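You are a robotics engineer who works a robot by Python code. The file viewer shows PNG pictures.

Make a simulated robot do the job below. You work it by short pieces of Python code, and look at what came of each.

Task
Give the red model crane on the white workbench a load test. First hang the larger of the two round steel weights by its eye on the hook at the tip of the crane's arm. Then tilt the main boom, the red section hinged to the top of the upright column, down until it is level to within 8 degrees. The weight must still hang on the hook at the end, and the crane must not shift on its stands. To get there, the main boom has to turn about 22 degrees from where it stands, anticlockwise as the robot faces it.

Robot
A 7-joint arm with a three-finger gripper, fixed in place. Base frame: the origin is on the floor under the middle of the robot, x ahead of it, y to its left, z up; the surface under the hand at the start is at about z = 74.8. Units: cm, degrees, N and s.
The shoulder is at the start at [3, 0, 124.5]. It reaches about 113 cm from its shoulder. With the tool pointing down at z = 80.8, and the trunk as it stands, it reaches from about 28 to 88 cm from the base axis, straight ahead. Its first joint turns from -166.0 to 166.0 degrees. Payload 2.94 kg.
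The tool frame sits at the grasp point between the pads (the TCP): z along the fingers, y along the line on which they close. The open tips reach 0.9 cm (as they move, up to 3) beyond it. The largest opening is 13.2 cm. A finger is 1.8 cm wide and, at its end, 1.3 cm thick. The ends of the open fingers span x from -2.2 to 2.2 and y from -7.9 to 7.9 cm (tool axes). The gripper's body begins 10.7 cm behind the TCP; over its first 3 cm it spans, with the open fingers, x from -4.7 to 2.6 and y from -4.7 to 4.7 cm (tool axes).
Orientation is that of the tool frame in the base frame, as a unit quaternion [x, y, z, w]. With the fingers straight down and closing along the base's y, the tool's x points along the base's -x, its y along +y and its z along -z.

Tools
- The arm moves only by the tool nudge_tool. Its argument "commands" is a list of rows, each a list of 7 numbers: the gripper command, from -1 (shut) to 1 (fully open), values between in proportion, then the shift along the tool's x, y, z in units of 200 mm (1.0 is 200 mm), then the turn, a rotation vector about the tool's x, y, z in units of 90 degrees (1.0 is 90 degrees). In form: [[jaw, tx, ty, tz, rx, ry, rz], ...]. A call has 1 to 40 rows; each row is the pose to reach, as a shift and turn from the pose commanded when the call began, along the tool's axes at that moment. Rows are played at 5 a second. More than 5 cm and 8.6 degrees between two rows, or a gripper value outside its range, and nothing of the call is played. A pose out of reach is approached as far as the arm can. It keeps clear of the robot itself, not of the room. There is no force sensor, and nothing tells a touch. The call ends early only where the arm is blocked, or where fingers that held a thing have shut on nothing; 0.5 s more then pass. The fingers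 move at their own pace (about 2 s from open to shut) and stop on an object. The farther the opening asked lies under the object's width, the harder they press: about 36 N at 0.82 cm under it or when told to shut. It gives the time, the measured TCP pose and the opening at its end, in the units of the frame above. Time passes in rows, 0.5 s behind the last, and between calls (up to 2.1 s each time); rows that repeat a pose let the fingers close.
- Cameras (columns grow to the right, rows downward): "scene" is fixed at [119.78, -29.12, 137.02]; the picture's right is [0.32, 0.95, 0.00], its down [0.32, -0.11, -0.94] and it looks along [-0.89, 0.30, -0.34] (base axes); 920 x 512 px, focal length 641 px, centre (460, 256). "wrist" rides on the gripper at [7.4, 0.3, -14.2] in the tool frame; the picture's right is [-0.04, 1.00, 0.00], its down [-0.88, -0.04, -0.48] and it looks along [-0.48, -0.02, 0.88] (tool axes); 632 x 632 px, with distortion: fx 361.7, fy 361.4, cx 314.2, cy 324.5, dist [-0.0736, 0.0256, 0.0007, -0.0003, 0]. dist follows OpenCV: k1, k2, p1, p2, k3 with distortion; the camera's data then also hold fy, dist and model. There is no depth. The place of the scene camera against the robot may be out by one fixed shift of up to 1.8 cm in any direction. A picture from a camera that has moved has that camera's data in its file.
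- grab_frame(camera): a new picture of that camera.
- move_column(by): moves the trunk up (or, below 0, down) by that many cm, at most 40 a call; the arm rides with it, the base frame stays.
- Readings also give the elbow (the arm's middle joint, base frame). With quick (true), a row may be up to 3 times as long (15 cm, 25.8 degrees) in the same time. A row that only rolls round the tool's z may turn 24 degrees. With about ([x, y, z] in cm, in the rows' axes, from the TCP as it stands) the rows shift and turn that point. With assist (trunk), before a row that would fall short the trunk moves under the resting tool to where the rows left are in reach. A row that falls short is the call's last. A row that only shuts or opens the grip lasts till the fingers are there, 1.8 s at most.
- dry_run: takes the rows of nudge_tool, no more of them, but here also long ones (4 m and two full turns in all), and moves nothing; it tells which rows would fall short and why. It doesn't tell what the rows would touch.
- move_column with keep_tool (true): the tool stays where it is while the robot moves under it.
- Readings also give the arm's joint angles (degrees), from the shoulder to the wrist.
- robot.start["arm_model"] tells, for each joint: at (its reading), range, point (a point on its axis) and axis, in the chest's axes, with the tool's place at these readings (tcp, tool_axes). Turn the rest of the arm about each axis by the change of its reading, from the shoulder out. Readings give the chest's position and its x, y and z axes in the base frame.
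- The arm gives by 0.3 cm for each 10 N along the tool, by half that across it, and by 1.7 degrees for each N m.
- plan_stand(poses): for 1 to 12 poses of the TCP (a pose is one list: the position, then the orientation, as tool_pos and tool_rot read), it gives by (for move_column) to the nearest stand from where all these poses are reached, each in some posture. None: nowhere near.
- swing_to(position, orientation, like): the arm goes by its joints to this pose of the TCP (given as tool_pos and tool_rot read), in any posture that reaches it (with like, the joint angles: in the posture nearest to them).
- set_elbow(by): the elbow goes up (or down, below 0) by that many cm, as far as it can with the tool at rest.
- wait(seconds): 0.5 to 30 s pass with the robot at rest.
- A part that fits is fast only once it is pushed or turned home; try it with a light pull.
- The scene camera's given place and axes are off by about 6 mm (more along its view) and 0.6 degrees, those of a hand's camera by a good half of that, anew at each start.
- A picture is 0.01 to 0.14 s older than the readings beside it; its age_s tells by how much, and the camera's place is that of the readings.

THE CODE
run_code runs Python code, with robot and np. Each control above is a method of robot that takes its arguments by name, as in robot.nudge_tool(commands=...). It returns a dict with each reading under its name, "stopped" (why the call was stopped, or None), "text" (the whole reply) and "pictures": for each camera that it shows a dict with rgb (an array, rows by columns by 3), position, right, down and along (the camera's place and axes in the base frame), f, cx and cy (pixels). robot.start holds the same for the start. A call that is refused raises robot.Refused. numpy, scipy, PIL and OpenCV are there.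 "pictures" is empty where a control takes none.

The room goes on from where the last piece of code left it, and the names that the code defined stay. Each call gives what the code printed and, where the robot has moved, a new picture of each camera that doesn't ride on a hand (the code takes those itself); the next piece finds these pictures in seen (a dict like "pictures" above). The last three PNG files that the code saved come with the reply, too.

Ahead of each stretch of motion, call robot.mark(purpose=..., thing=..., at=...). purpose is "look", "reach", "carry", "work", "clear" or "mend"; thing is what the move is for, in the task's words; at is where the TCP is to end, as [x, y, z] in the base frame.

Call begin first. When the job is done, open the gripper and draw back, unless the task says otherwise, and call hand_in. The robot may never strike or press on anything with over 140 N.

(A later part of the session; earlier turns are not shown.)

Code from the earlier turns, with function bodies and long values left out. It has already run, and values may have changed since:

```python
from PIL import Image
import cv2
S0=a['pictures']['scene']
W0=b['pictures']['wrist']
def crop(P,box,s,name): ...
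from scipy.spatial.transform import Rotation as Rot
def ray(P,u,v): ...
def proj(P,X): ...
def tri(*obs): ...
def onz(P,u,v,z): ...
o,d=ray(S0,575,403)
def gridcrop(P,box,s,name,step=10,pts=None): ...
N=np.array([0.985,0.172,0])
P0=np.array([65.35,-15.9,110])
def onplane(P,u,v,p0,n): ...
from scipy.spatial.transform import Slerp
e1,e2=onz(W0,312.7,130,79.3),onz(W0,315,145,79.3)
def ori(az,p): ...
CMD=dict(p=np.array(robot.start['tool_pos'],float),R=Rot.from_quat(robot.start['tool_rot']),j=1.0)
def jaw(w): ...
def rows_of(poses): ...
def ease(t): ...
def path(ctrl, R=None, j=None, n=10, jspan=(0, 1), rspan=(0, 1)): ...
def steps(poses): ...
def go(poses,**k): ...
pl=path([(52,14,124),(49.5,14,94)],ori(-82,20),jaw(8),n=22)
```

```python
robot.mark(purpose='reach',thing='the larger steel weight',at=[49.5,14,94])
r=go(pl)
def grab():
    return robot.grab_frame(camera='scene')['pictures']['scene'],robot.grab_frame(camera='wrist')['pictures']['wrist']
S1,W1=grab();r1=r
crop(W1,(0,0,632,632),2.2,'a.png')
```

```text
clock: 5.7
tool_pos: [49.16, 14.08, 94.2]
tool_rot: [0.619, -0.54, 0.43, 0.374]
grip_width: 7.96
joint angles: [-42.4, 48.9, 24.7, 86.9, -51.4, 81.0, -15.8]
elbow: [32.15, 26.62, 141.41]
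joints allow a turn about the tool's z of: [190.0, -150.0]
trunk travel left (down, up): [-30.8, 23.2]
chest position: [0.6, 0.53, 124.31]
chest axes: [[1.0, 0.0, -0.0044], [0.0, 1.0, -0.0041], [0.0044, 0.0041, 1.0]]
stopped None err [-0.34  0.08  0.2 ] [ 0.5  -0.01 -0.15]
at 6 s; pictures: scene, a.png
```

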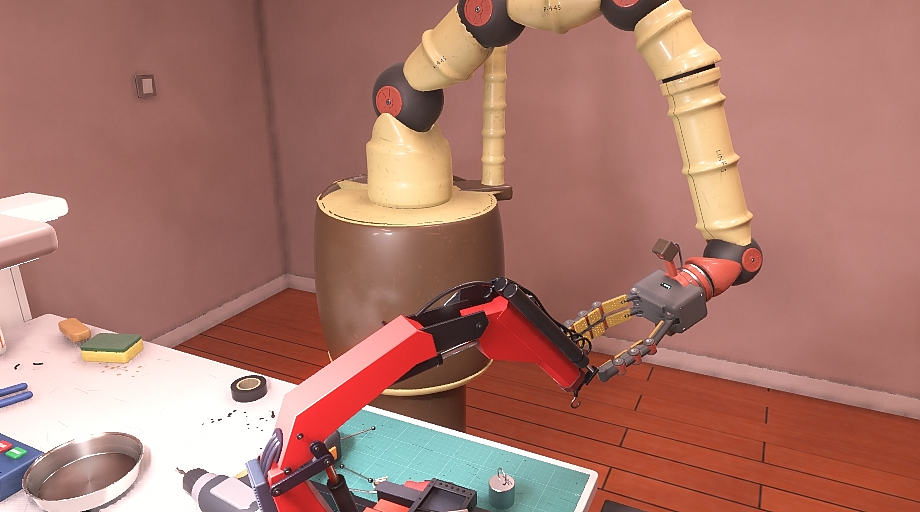

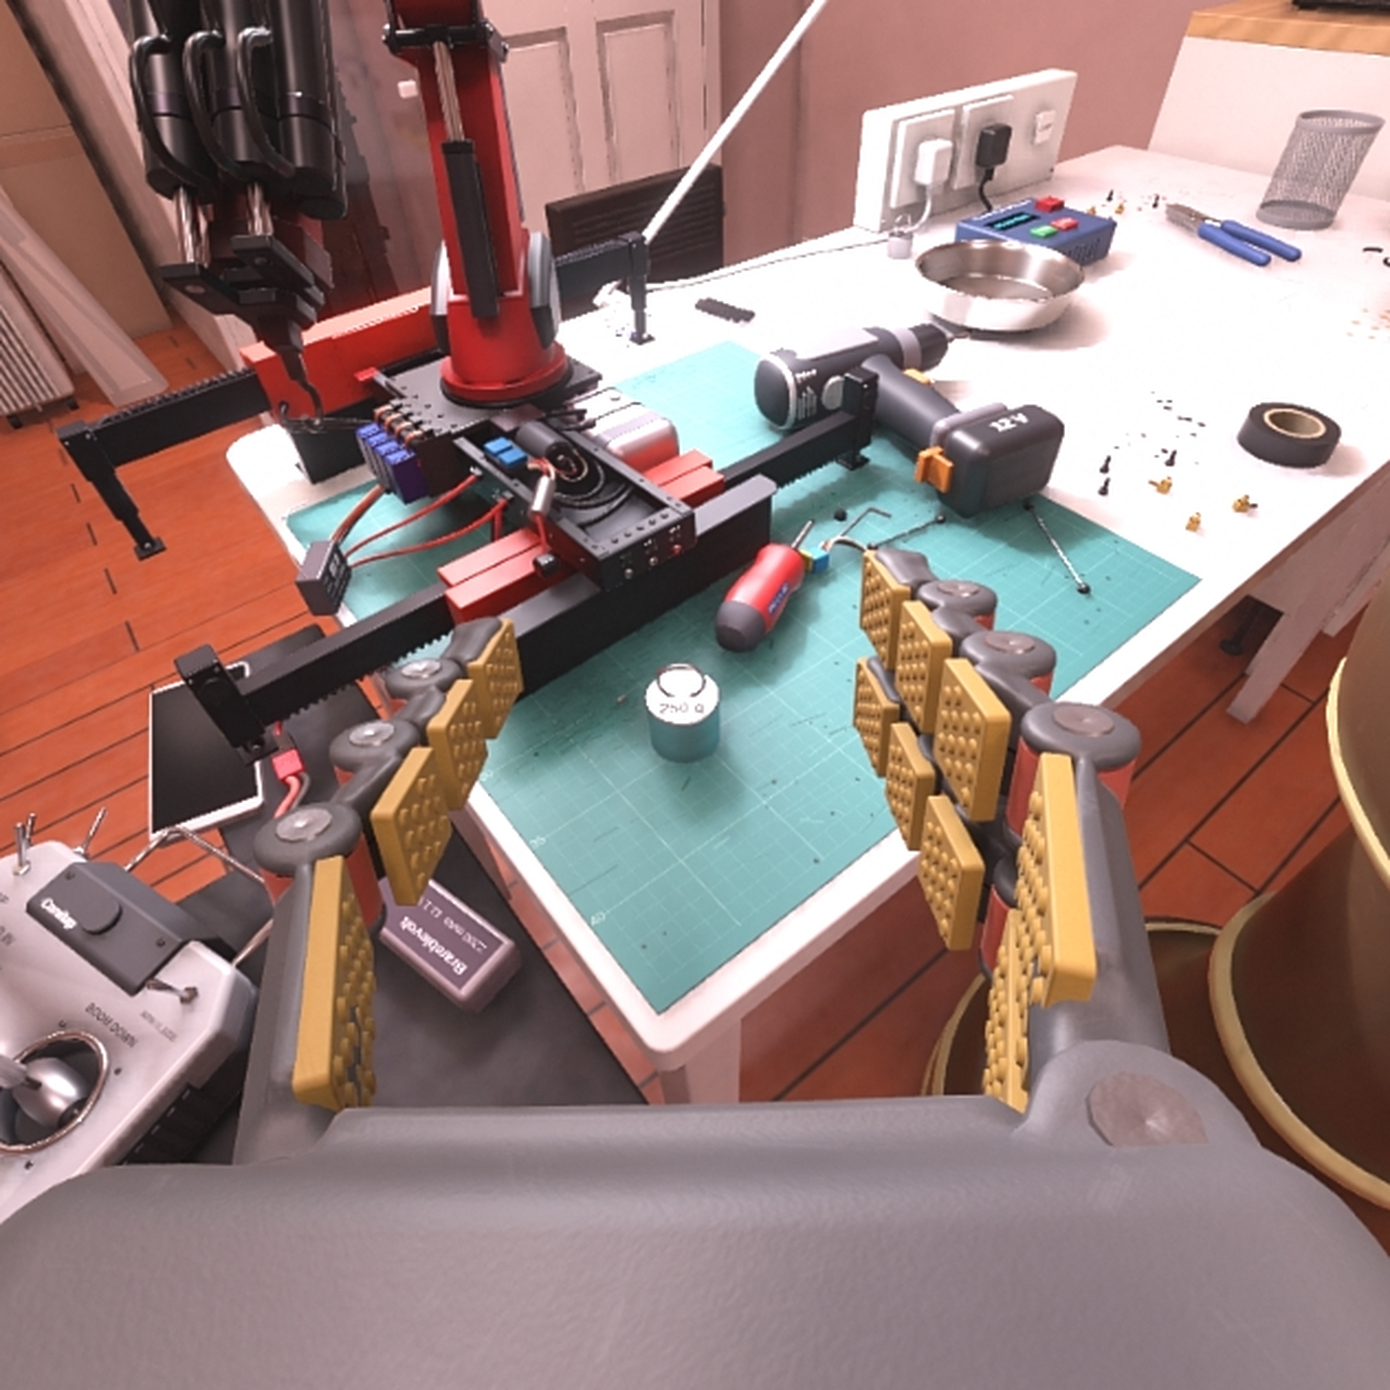

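```python
gridcrop(W1,(390,85,430,125),26,'a.png')
gridcrop(W1,(0,360,130,540),8,'b.png',step=20)
gridcrop(W1,(280,290,340,355),18,'c.png')
print(onz(W1,409,115,74.8))
```

```text
[ 37.46 -69.74  74.8 ]
at 6 s; pictures: a.png, b.png, c.png
```

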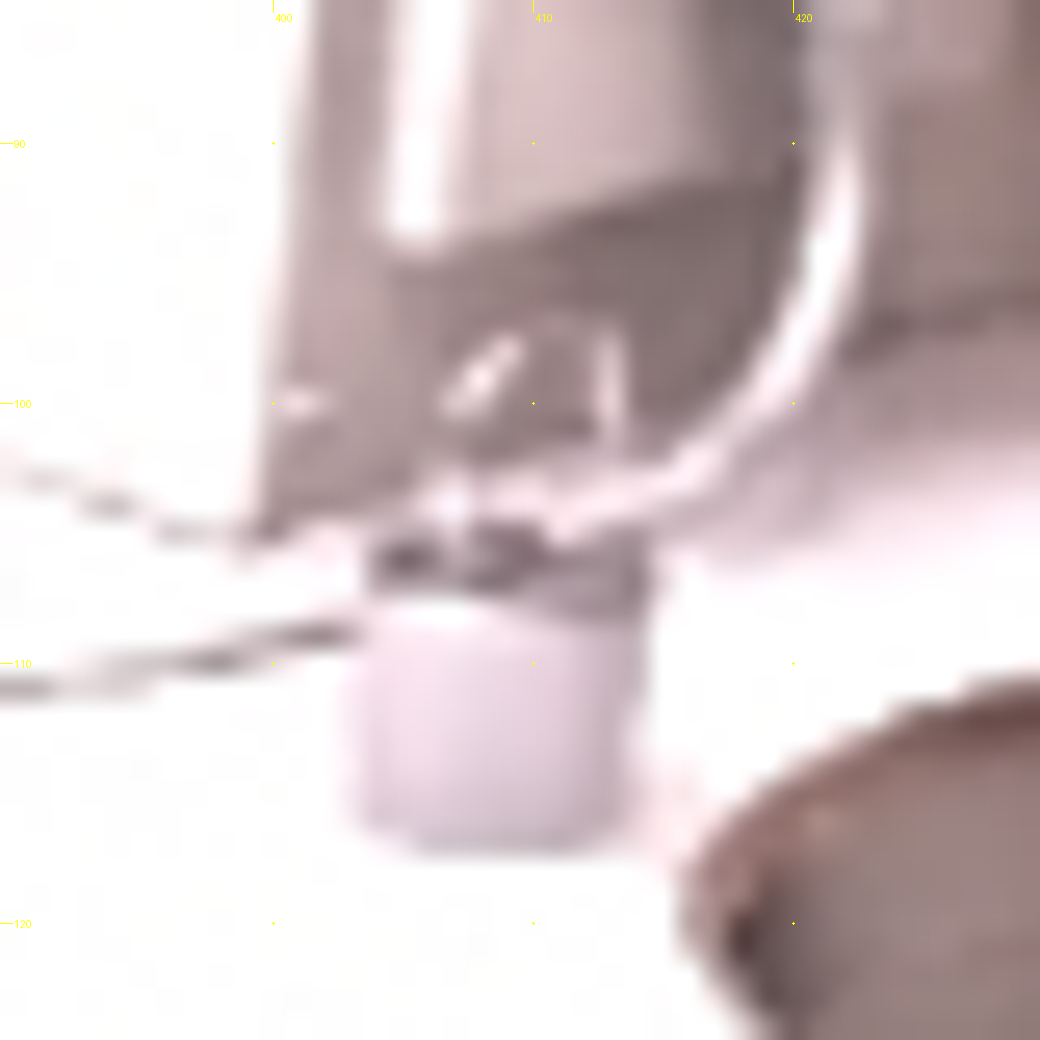

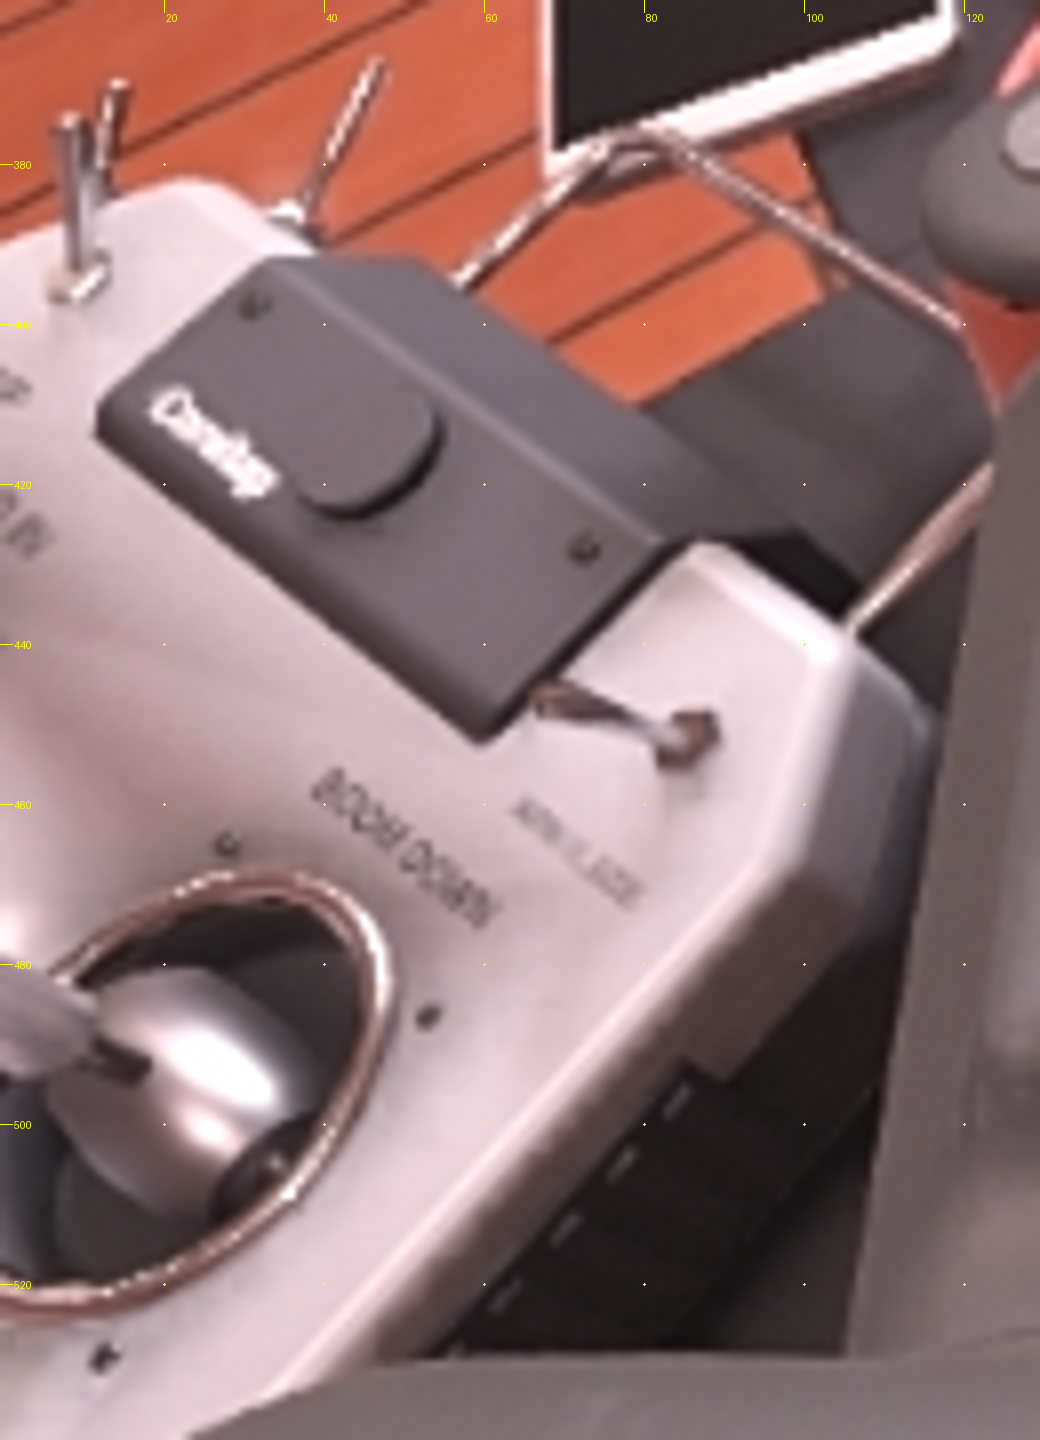

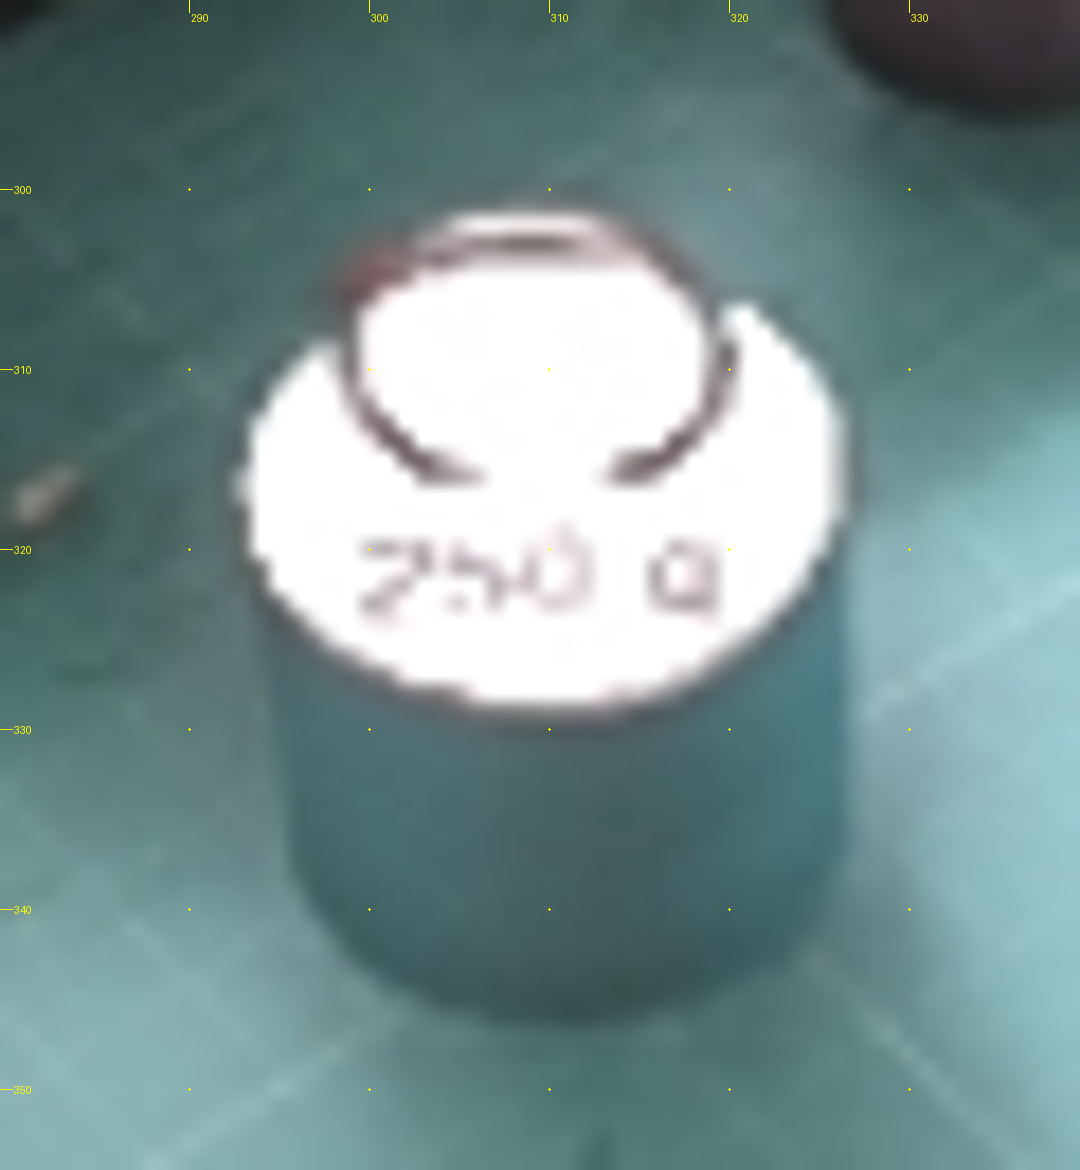

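```python
print('far dia',np.linalg.norm(onz(W1,403.7,106.3,77.2)-onz(W1,414.4,106.6,77.2)),'near dia',np.linalg.norm(onz(W1,293.2,316.5,78)-onz(W1,326.5,315,78)))
print('wtop',tri((W0,313.9,137.5),(W1,309.8,315.7)),tri((S0,501.3,482.4),(W1,309.8,315.7)))
gridcrop(W1,(360,210,560,290),8,'a.png')
gridcrop(W0,(170,30,250,110),14,'b.png')
gridcrop(S0,(330,415,400,495),14,'c.png')
```

```text
far dia 2.4229733799610775 near dia 3.4959405029262163
wtop (array([52.05, -0.33, 78.22]), [0.09, 0.09]) (array([52.46, -0.65, 77.47]), [0.34, 0.34])
at 6 s; pictures: a.png, b.png, c.png
```

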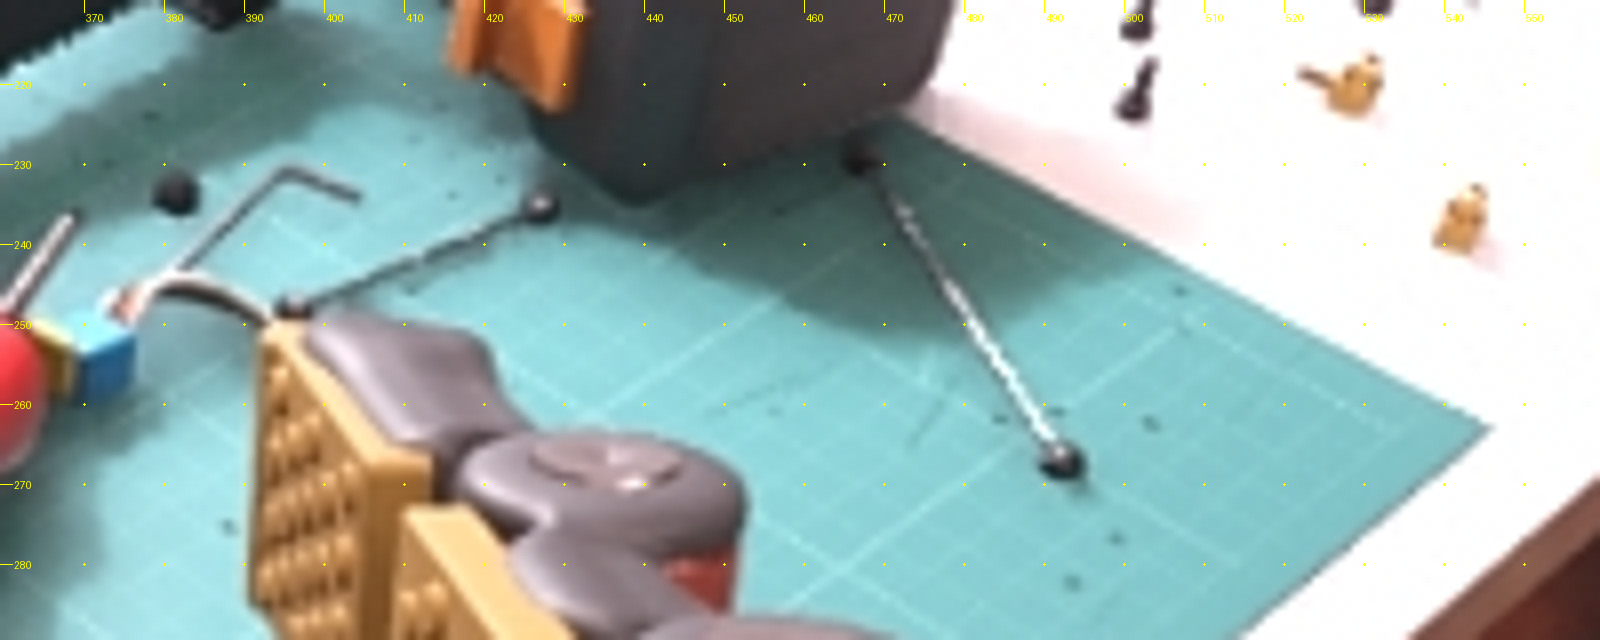

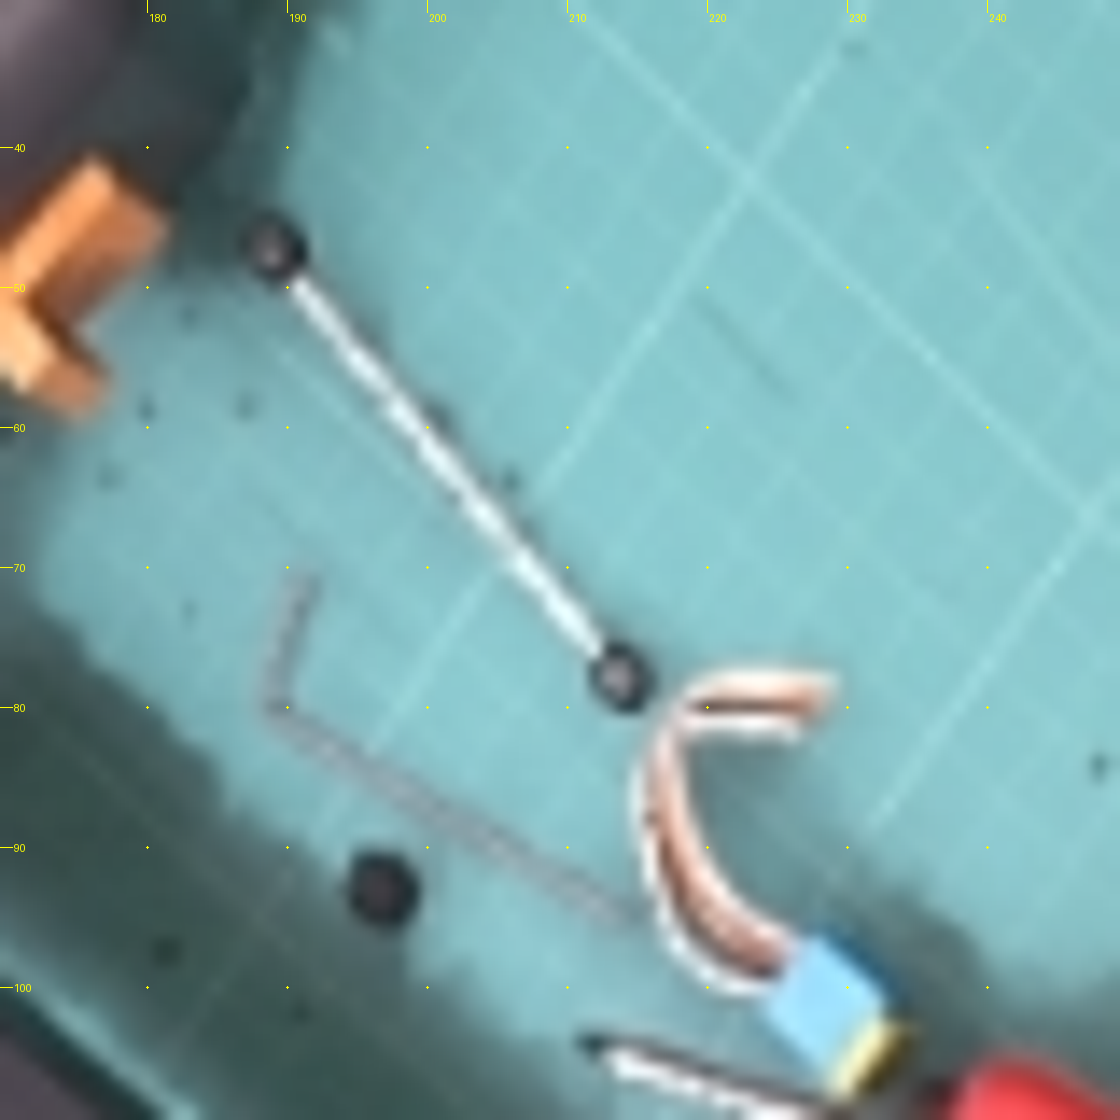

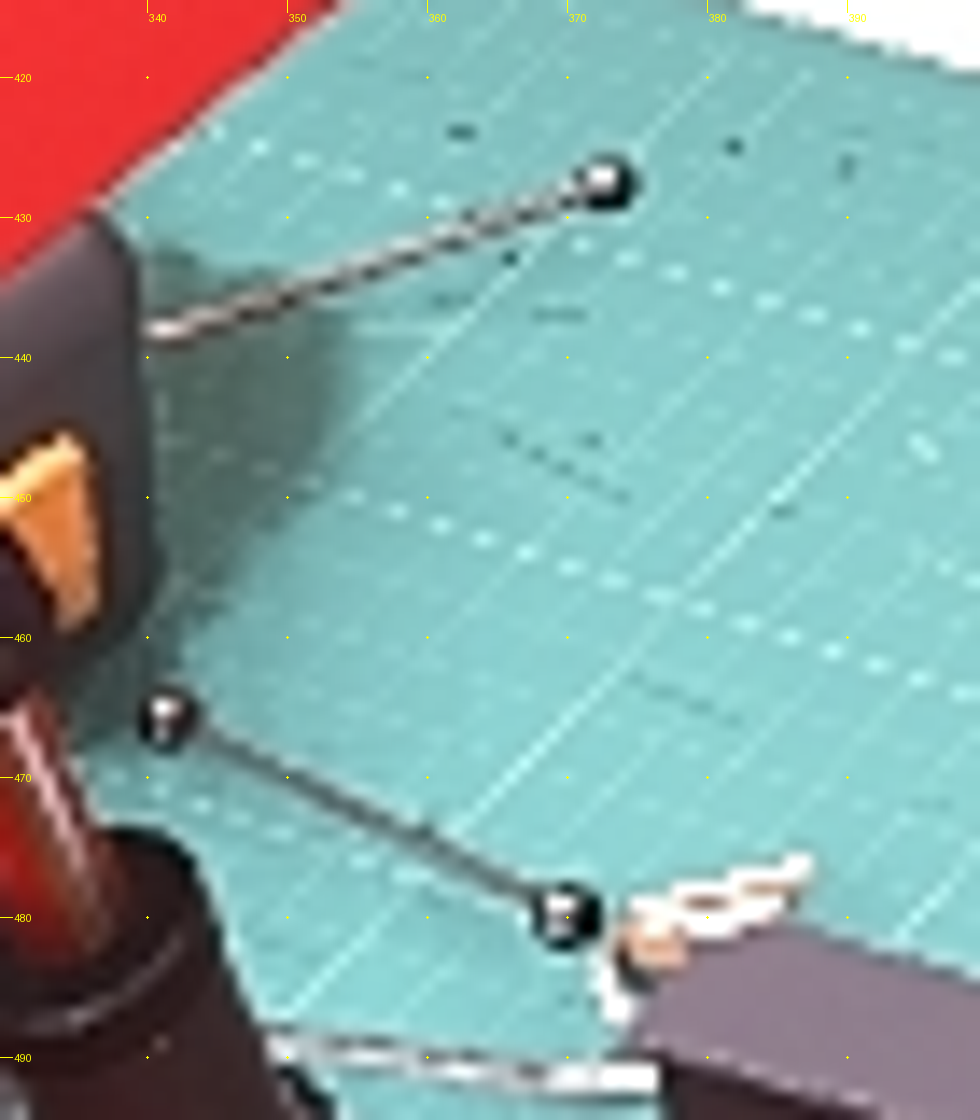

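```python
def tiles(items,name,half=12,s=18,cols=3):
    ims=[]
    for P,u,v in items:
        u0,v0=int(round(u)),int(round(v))
        gridcrop(P,(u0-half,v0-half,u0+half,v0+half),s,'/tmp/t.bmp',step=5,pts=[(u,v)]);ims.append(Image.open('/tmp/t.bmp').copy())
    w=2*half*s;rows=(len(ims)+cols-1)//cols
    o=Image.new('RGB',((w+6)*cols,(w+6)*rows))
    for i,im in enumerate(ims):o.paste(im,((i%cols)*(w+6),(i//cols)*(w+6)))
    o.save(name)
tiles([(S0,589.5,474),(W0,394.6,129),(W1,299,460.5),(S0,433.5,477.5),(W0,253,145),(W1,315,232),(S0,475.5,490.5),(W0,281,170),(W1,272,253)],'a.png')
gridcrop(W1,(60,90,180,210),11,'b.png')
```

```text
at 6 s; pictures: a.png, b.png
```

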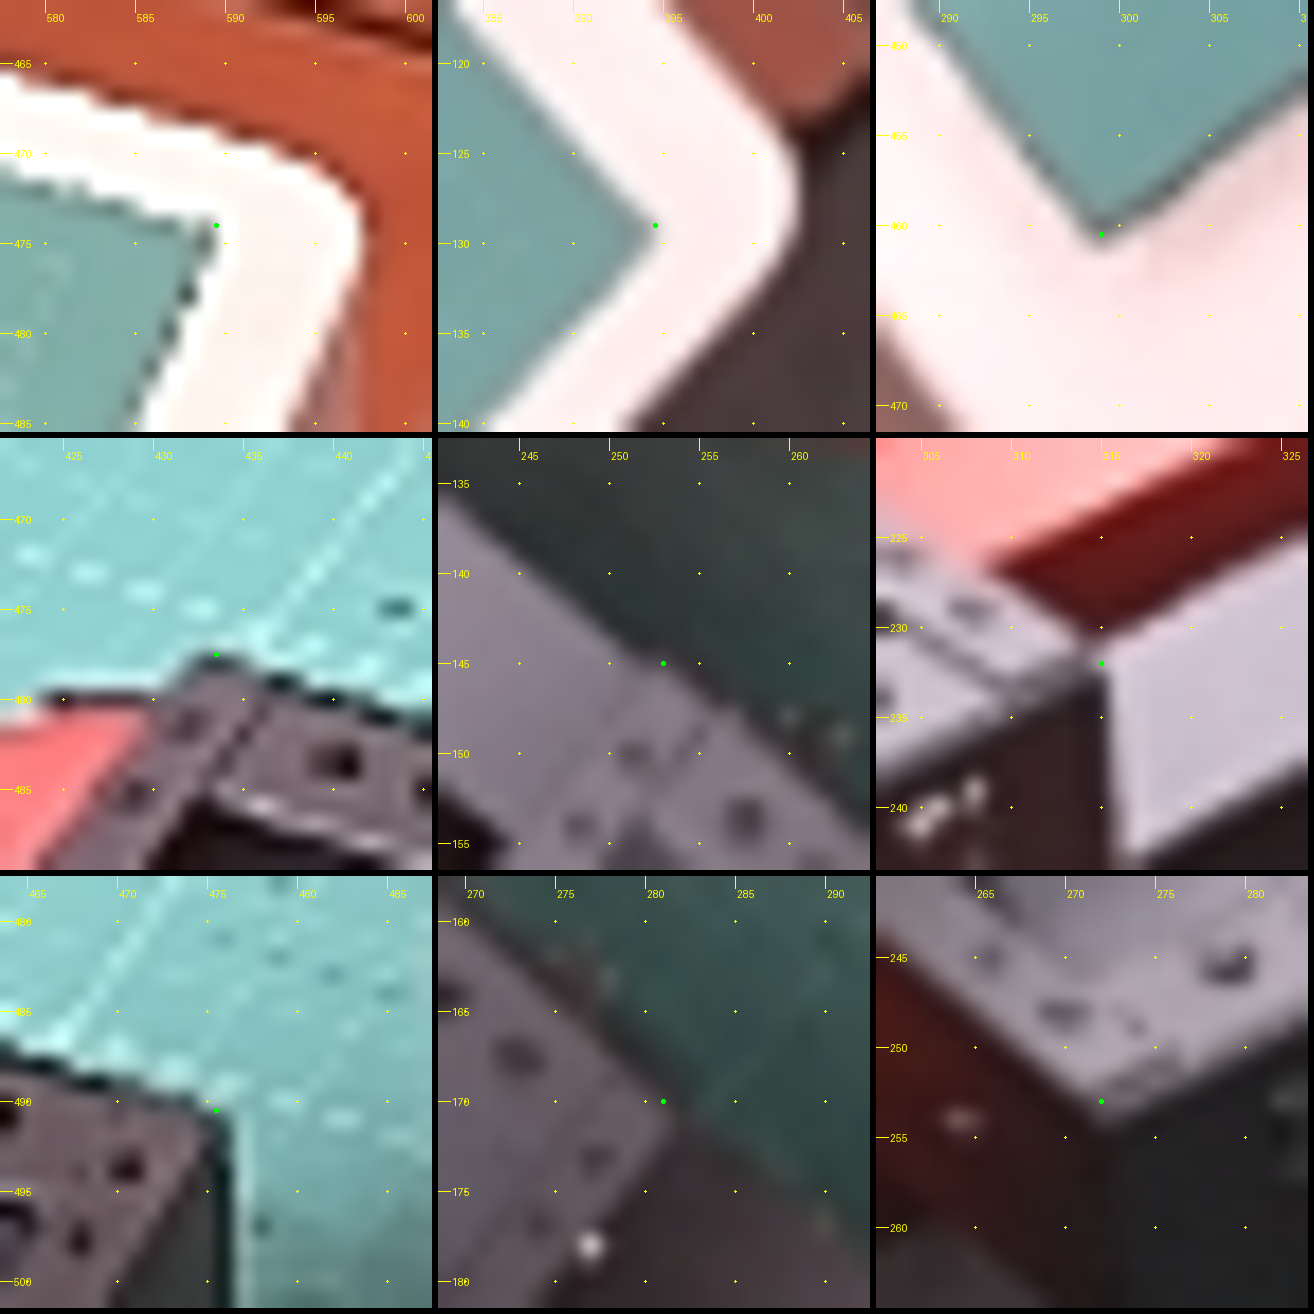

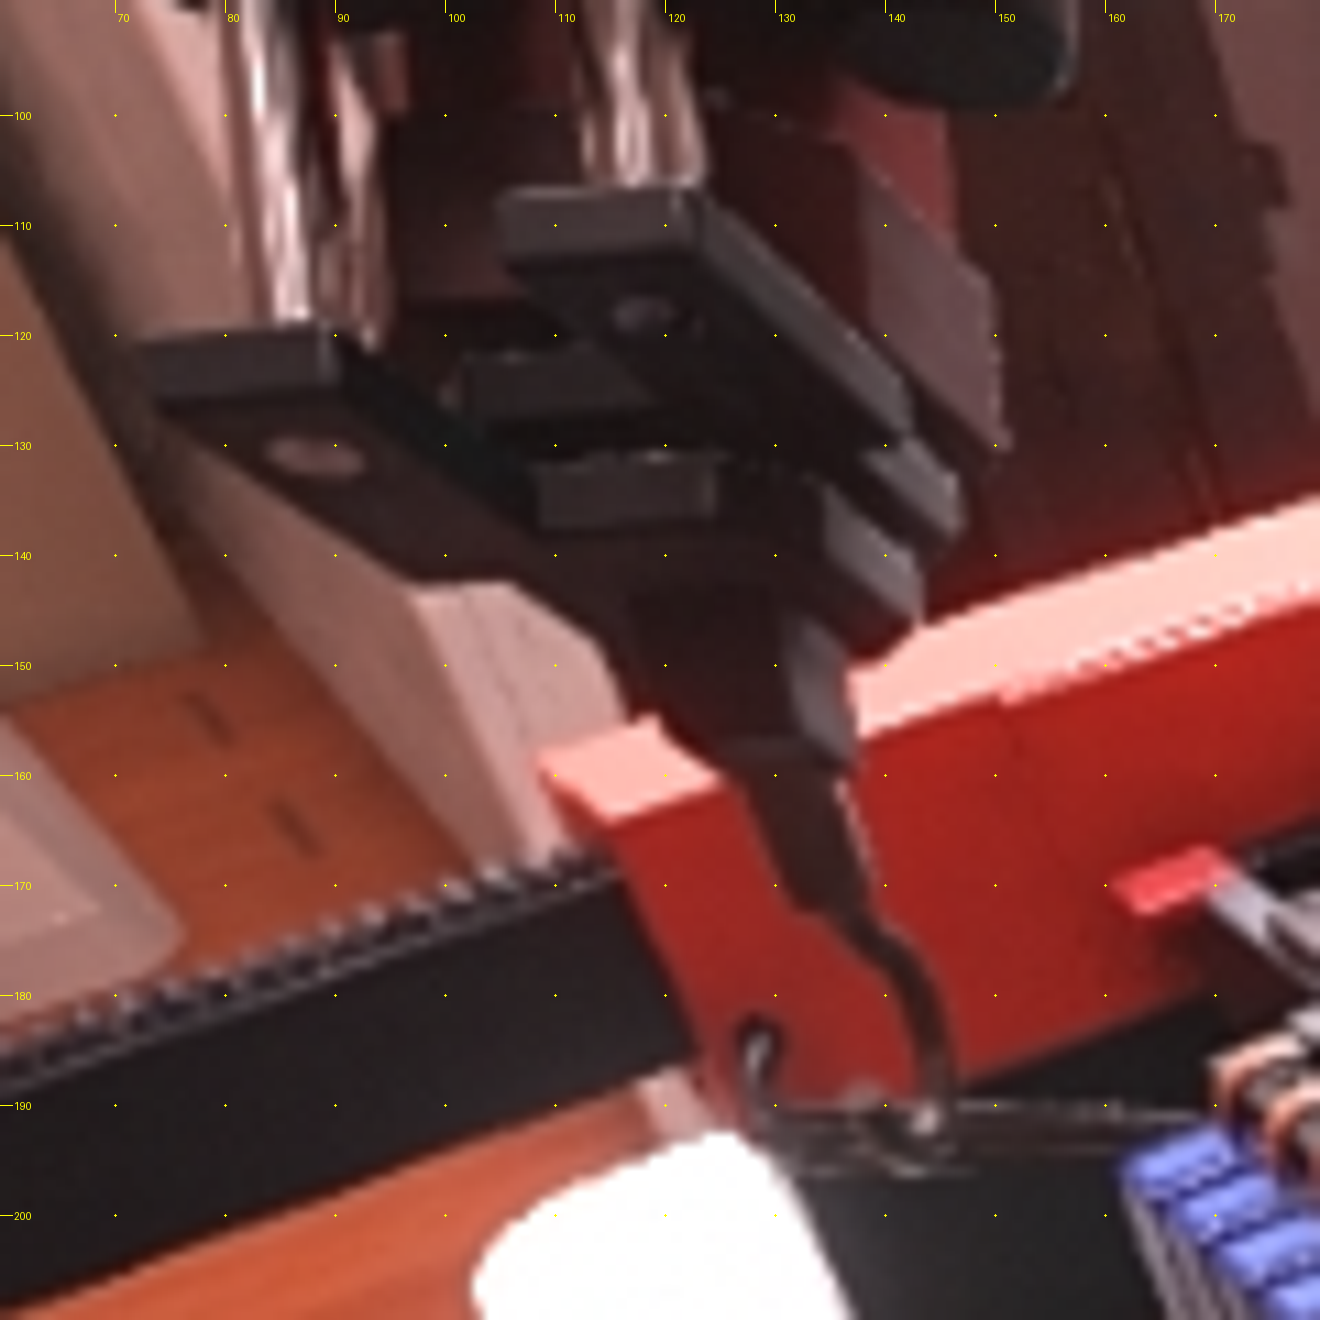

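```python
from scipy.optimize import least_squares
VIEWS=dict(S=S0,W0=W0,W1=W1)
OBS=dict(
 wtop=dict(S=(501.3,482.4),W0=(313.9,137.5),W1=(309.8,315.7)),
 matc=dict(S=(590,473.7),W0=(395,129.4),W1=(299,461)),
 b1=dict(S=(341.4,465.8),W0=(188.9,47.2),W1=(427,235.4)),
 b2=dict(S=(369.9,479.9),W0=(213.8,77.8),W1=(396,248.7)),
 b3=dict(S=(372.7,427.5),W1=(492.1,267)),
 nut=dict(W0=(196.8,92.9),W1=(381.5,233.7)),
 hexk=dict(W0=(188.8,79.9),W1=(395.5,231)),
 f1=dict(S=(433,477.6),W0=(253,145.3),W1=(315.2,231.5)),
 f2=dict(S=(475.8,490.5),W0=(281.8,170.5),W1=(272,254.3)),
 htip=dict(S=(579.2,402),W1=(128.7,183.7)),
 hsh=dict(S=(575.2,395.7),W1=(135,170.8)),
 k1=dict(S=(230+655/3.5-.5,240+315/3.5-.5),W0=(20+803/5-.5,150+763/5-.5)),
 k2=dict(S=(230+600/3.5-.5,240+263/3.5-.5),W0=(20+738/5-.5,150+610/5-.5)),
 k3=dict(S=(230+232/3.5-.5,240+615/3.5-.5),W0=(20+445/5-.5,150+768/5-.5)),
 k4=dict(S=(230+190/3.5-.5,240+545/3.5-.5),W0=(20+378/5-.5,150+632/5-.5)),
 cyl=dict(S=(230+985/3.5-.5,240+178/3.5-.5),W0=(20+1258/5-.5,150+650/5-.5)),
 tape=dict(S=(1118/4.5-.5,290+423/4.5-.5),W1=(1293/2.2-.5,423/2.2-.5)),
 matc2=dict(W0=(352/5.5-.5,910/5.5-.5),W1=(728/2.2-.5,341/2.2-.5)),
)
ZP=dict(matc=(74.8,.2),matc2=(74.8,.2))
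def adj(P,d):
    M=np.c_[P['right'],P['down'],P['along']];u,_,vt=np.linalg.svd(M);M=u@vt
    Q=dict(P);Q['position']=P['position']+M@d[:3];M=M@Rot.from_rotvec(d[3:],degrees=True).as_matrix()
    Q['right'],Q['down'],Q['along']=M.T;return Q
def BA(verbose=True):
    names=list(OBS);ws=[k for k in VIEWS if k!='S']
    X0=np.array([tri(*[(VIEWS[k],*uv) for k,uv in OBS[n].items()])[0] for n in names])
    nc=12+6*len(ws)
    def cams(x):
        C={'S':adj(VIEWS['S'],x[:6])}
        for i,k in enumerate(ws):C[k]=adj(VIEWS[k],x[6:12]+x[12+6*i:18+6*i])
        return C
    sig=np.r_[.7,.7,.9,.45,.45,.45,.2,.2,.3,.25,.25,.25,np.tile([.06,.06,.06,.08,.08,.08],len(ws))]
    def f(x):
        C=cams(x);X=x[nc:].reshape(-1,3);r=list(x[:nc]/sig)
        for n,p in zip(names,X):
            for k,uv in OBS[n].items(): r+=list((proj(C[k],p)[0]-uv)/0.5)
            if n in ZP:r.append((p[2]-ZP[n][0])/ZP[n][1])
        return np.array(r)
    s=least_squares(f,np.r_[np.zeros(nc),X0.ravel()],loss='soft_l1',f_scale=2)
    C=cams(s.x);X=dict(zip(names,s.x[nc:].reshape(-1,3)))
    if verbose:
        print(s.x[:nc].reshape(-1,6).round(2))
        for n in names:print(n,X[n].round(2),{k:round(float(np.linalg.norm(proj(C[k],X[n])[0]-uv)),1) for k,uv in OBS[n].items()})
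    return C,X,s.x[:6],s.x[6:12]
C,X,dS,dW=BA()
# finger pad corners seen in both cameras, in tool axes
gridcrop(S1,(555,230,720,395),8,'a.png')
gridcrop(W1,(150,235,480,440),4.5,'b.png',step=20)
```

```text
[[-0.07  0.11  1.45  0.19  0.1   0.31]
 [-0.02  0.06 -0.2  -0.12  0.09 -0.19]
 [-0.01  0.01  0.01 -0.02 -0.01 -0.04]
 [ 0.   -0.   -0.01  0.01  0.02  0.02]]
wtop [52.14 -0.46 77.8 ] {'S': 0.4, 'W0': 0.4, 'W1': 0.4}
matc [51.35 13.88 74.84] {'S': 0.2, 'W0': 0.2, 'W1': 0.1}
b1 [ 37.75 -20.11  74.94] {'S': 0.1, 'W0': 0.2, 'W1': 0.2}
b2 [ 42.24 -16.72  74.89] {'S': 0.1, 'W0': 0.2, 'W1': 0.3}
b3 [ 29.81 -13.77  74.95] {'S': 0.1, 'W1': 0.1}
nut [ 44.27 -19.9   75.04] {'W0': 0.1, 'W1': 0.1}
hexk [ 42.25 -20.96  74.9 ] {'W0': 0.2, 'W1': 0.2}
f1 [ 52.69 -10.27  81.59] {'S': 0.4, 'W0': 0.6, 'W1': 1.0}
f2 [56.83 -5.88 81.54] {'S': 0.2, 'W0': 0.3, 'W1': 0.2}
htip [62.33  4.85 95.42] {'S': 0.8, 'W1': 0.4}
hsh [61.81  4.47 96.08] {'S': 0.1, 'W1': 0.0}
k1 [ 67.15 -15.53 110.32] {'S': 0.2, 'W0': 0.2}
k2 [ 63.59 -16.13 110.34] {'S': 0.1, 'W0': 0.1}
k3 [ 69.25 -27.01 105.04] {'S': 0.3, 'W0': 0.4}
k4 [ 65.57 -27.7  104.97] {'S': 0.2, 'W0': 0.2}
cyl [ 64.47  -5.12 111.68] {'S': 0.3, 'W0': 0.3}
tape [ 11.34 -32.51  76.37] {'S': 0.2, 'W1': 0.1}
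matc2 [ 54.15 -47.18  74.65] {'W0': 0.2, 'W1': 0.4}
at 6 s; pictures: a.png, b.png
```

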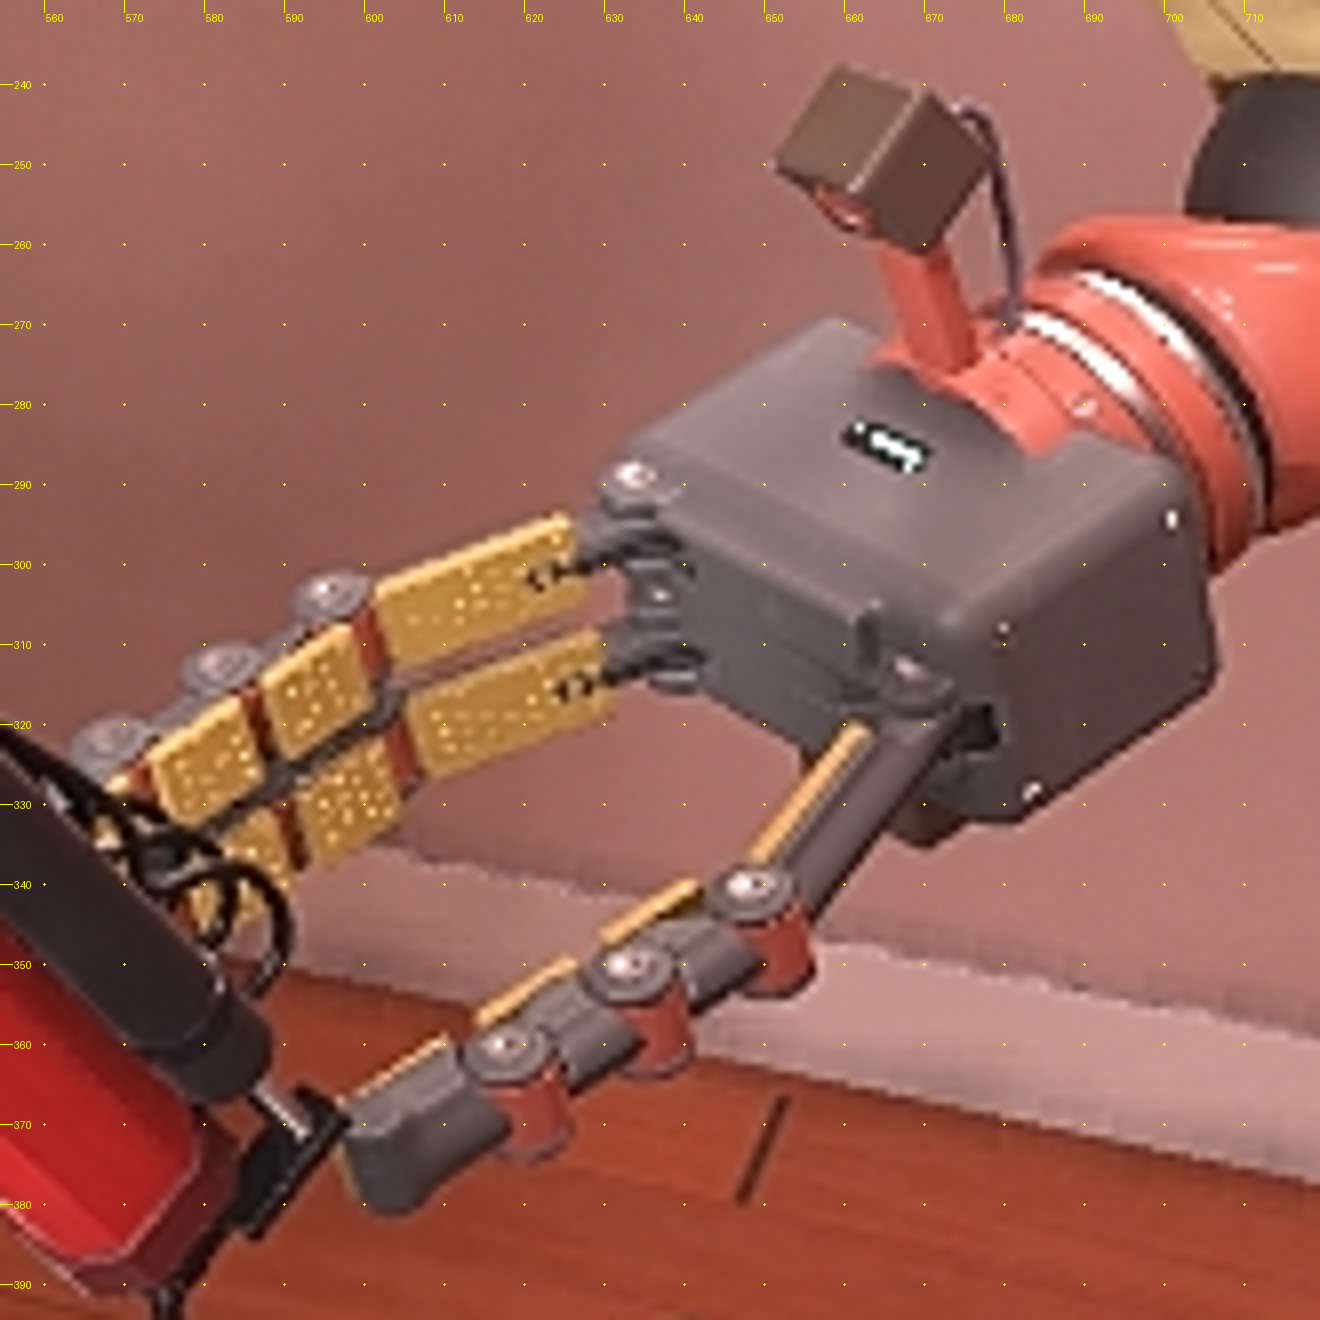

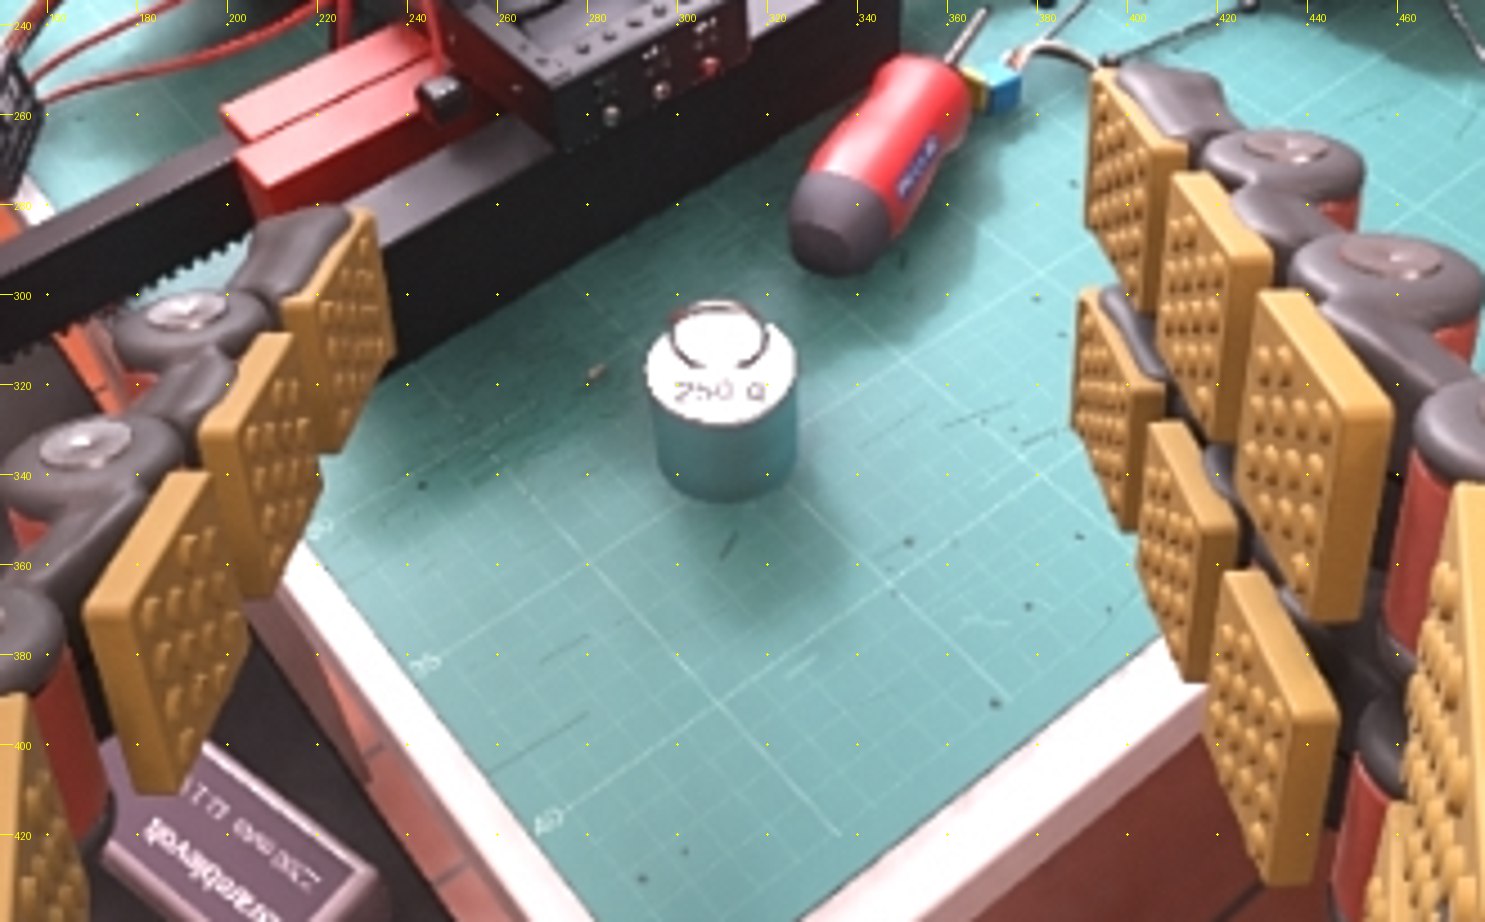

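```python
def totool(r,p): return Rot.from_quat(r['tool_rot']).inv().apply(np.array(p)-r['tool_pos']).round(2)
R1=Rot.from_quat(r1['tool_rot']);ty=R1.apply([0,1,0]);tp=np.array(r1['tool_pos'])
for nm,uv,sg in [('s tip top',(232.5,282),-1),('s tip bot',(237.5,313),-1),('s root top',(218,301),-1),('s root bot',(225,335),-1),('s2 tip top',(214,309),-1),('s2 root top',(200,330),-1),('u tip top',(392,250.5),1),('u tip bot',(390.5,283),1),('u root top',(405,267),1),('l tip top',(389.5,299),1),('l tip bot',(387.5,329),1),('l root bot',(399,352.5),1),('u2 tip top',(409.5,273),1),('u2 root top',(423,291),1)]:
    print(nm,totool(r1,onplane(C['W1'],*uv,tp+sg*3.98*ty,ty)))
for nm,a,b in [('j3',(617.5,360.3),(191,303.5)),('j2',(633.3,350.2),(168.5,332.5)),('j1',(648,340.2),(304/2.2-.5,825/2.2-.5)),('u1',(595.3,303.2),(1083/2.2-.5,720/2.2-.5)),('u2',(582,312.4),(458,292)),('u3',(568.3,321.6),(435.5,267.3))]:
    p,e=tri((C['S'],*a),(C['W1'],*b));print(nm,totool(r1,p),e)
print(proj(C['S'],C['W1']['position']))
print('wbot near edge',onplane(C['W1'],310.7,346.5,X['wtop']+1.75*np.array([-.14,.99,0]),np.array([-.14,.99,0])))
print('eye top',onplane(C['W1'],308.7,302.4,X['wtop'],np.array([-.117,.993,0])),'sides',onplane(C['W1'],298.7,310,X['wtop'],np.array([-.117,.993,0])),onplane(C['W1'],319.8,309.3,X['wtop'],np.array([-.117,.993,0])))
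print('screwdriver end',tri((C['W0'],281,127),(C['W1'],333.5,290)))
```

```text
s tip top [ 0.92 -3.98  1.86]
s tip bot [-0.77 -3.98  1.88]
s root top [ 1.22 -3.98 -0.96]
s root bot [-0.47 -3.98 -0.85]
s2 tip top [ 1.19 -3.98 -1.66]
s2 root top [ 1.31 -3.98 -3.58]
u tip top [1.7  3.98 3.39]
u tip bot [-0.04  3.98  3.3 ]
u root top [1.84 3.98 0.48]
l tip top [-0.98  3.98  3.31]
l tip bot [-2.86  3.98  3.35]
l root bot [-2.48  3.98  0.32]
u2 tip top [ 1.87  3.98 -0.35]
u2 root top [ 1.95  3.98 -2.42]
j3 [ 0.8  -5.43 -0.18] [0.01, 0.01]
j2 [ 0.82 -5.51 -2.8 ] [0.01, 0.01]
j1 [ 0.81 -5.55 -5.4 ] [0.02, 0.02]
u1 [ 2.09  5.22 -5.42] [0.04, 0.04]
u2 [ 2.08  5.13 -2.84] [0.03, 0.03]
u3 [ 2.07  5.08 -0.26] [0.01, 0.01]
[[659.90033915 254.9886351 ]]
wbot near edge [51.95  1.28 74.8 ]
eye top [52.13 -0.46 79.87] sides [53.22 -0.33 78.78] [51.04 -0.59 78.81]
screwdriver end (array([50.16, -5.96, 76.54]), [0.08, 0.08])
at 6 s; pictures: none, as the robot has not moved
```

```python
def errs(r): return np.array(r['tool_pos'])-CMD['p'],Rot.from_quat(r['tool_rot'])*CMD['R'].inv()
eP,eR=errs(r)
az=-83.3;h=np.array([np.cos(np.radians(az)),np.sin(np.radians(az)),0])
G=np.array([*X['wtop'][:2],78.2])-1.8*h
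pre=G-4*h+[0,0,2.2]
pl=path([pre-4*h+[0,0,3]-eP,pre-eP],eR.inv()*ori(az,20),jaw(6.2),n=10)
print(G,steps(pl))
robot.mark(purpose='reach',thing='the larger steel weight',at=G.round(1).tolist())
r=go(pl);r2=r
S2,W2=grab()
crop(W2,(0,0,632,632),2.2,'a.png')
gridcrop(S2,(460,410,620,512),9,'b.png')
q=proj(adj(W2,dW),X['wtop'])[0];print(q)
gridcrop(W2,(int(q[0])-70,int(q[1])-50,int(q[0])+70,int(q[1])+80),9,'c.png',pts=[q])
```

```text
[51.92935553  1.32644711 78.2       ] (np.float64(2.674550896952397), np.float64(0.18633104944961223))
clock: 7.9
tool_pos: [51.73, 5.37, 80.46]
tool_rot: [0.611, -0.543, 0.432, 0.381]
grip_width: 6.27
joint angles: [-33.7, 63.6, 27.9, 77.4, -60.3, 75.4, -9.7]
elbow: [38.28, 23.43, 129.69]
joints allow a turn about the tool's z of: [190.0, -160.0]
trunk travel left (down, up): [-30.8, 23.2]
chest position: [0.58, 0.41, 124.24]
chest axes: [[1.0, 0.0, -0.005], [0.0, 1.0, -0.0035], [0.005, 0.0035, 1.0]]
stopped None err [-0.07  0.15  0.26] [ 0.19 -0.25  0.04]
[318.71972657 273.71956727]
at 8 s; pictures: scene, a.png, b.png, c.png
```

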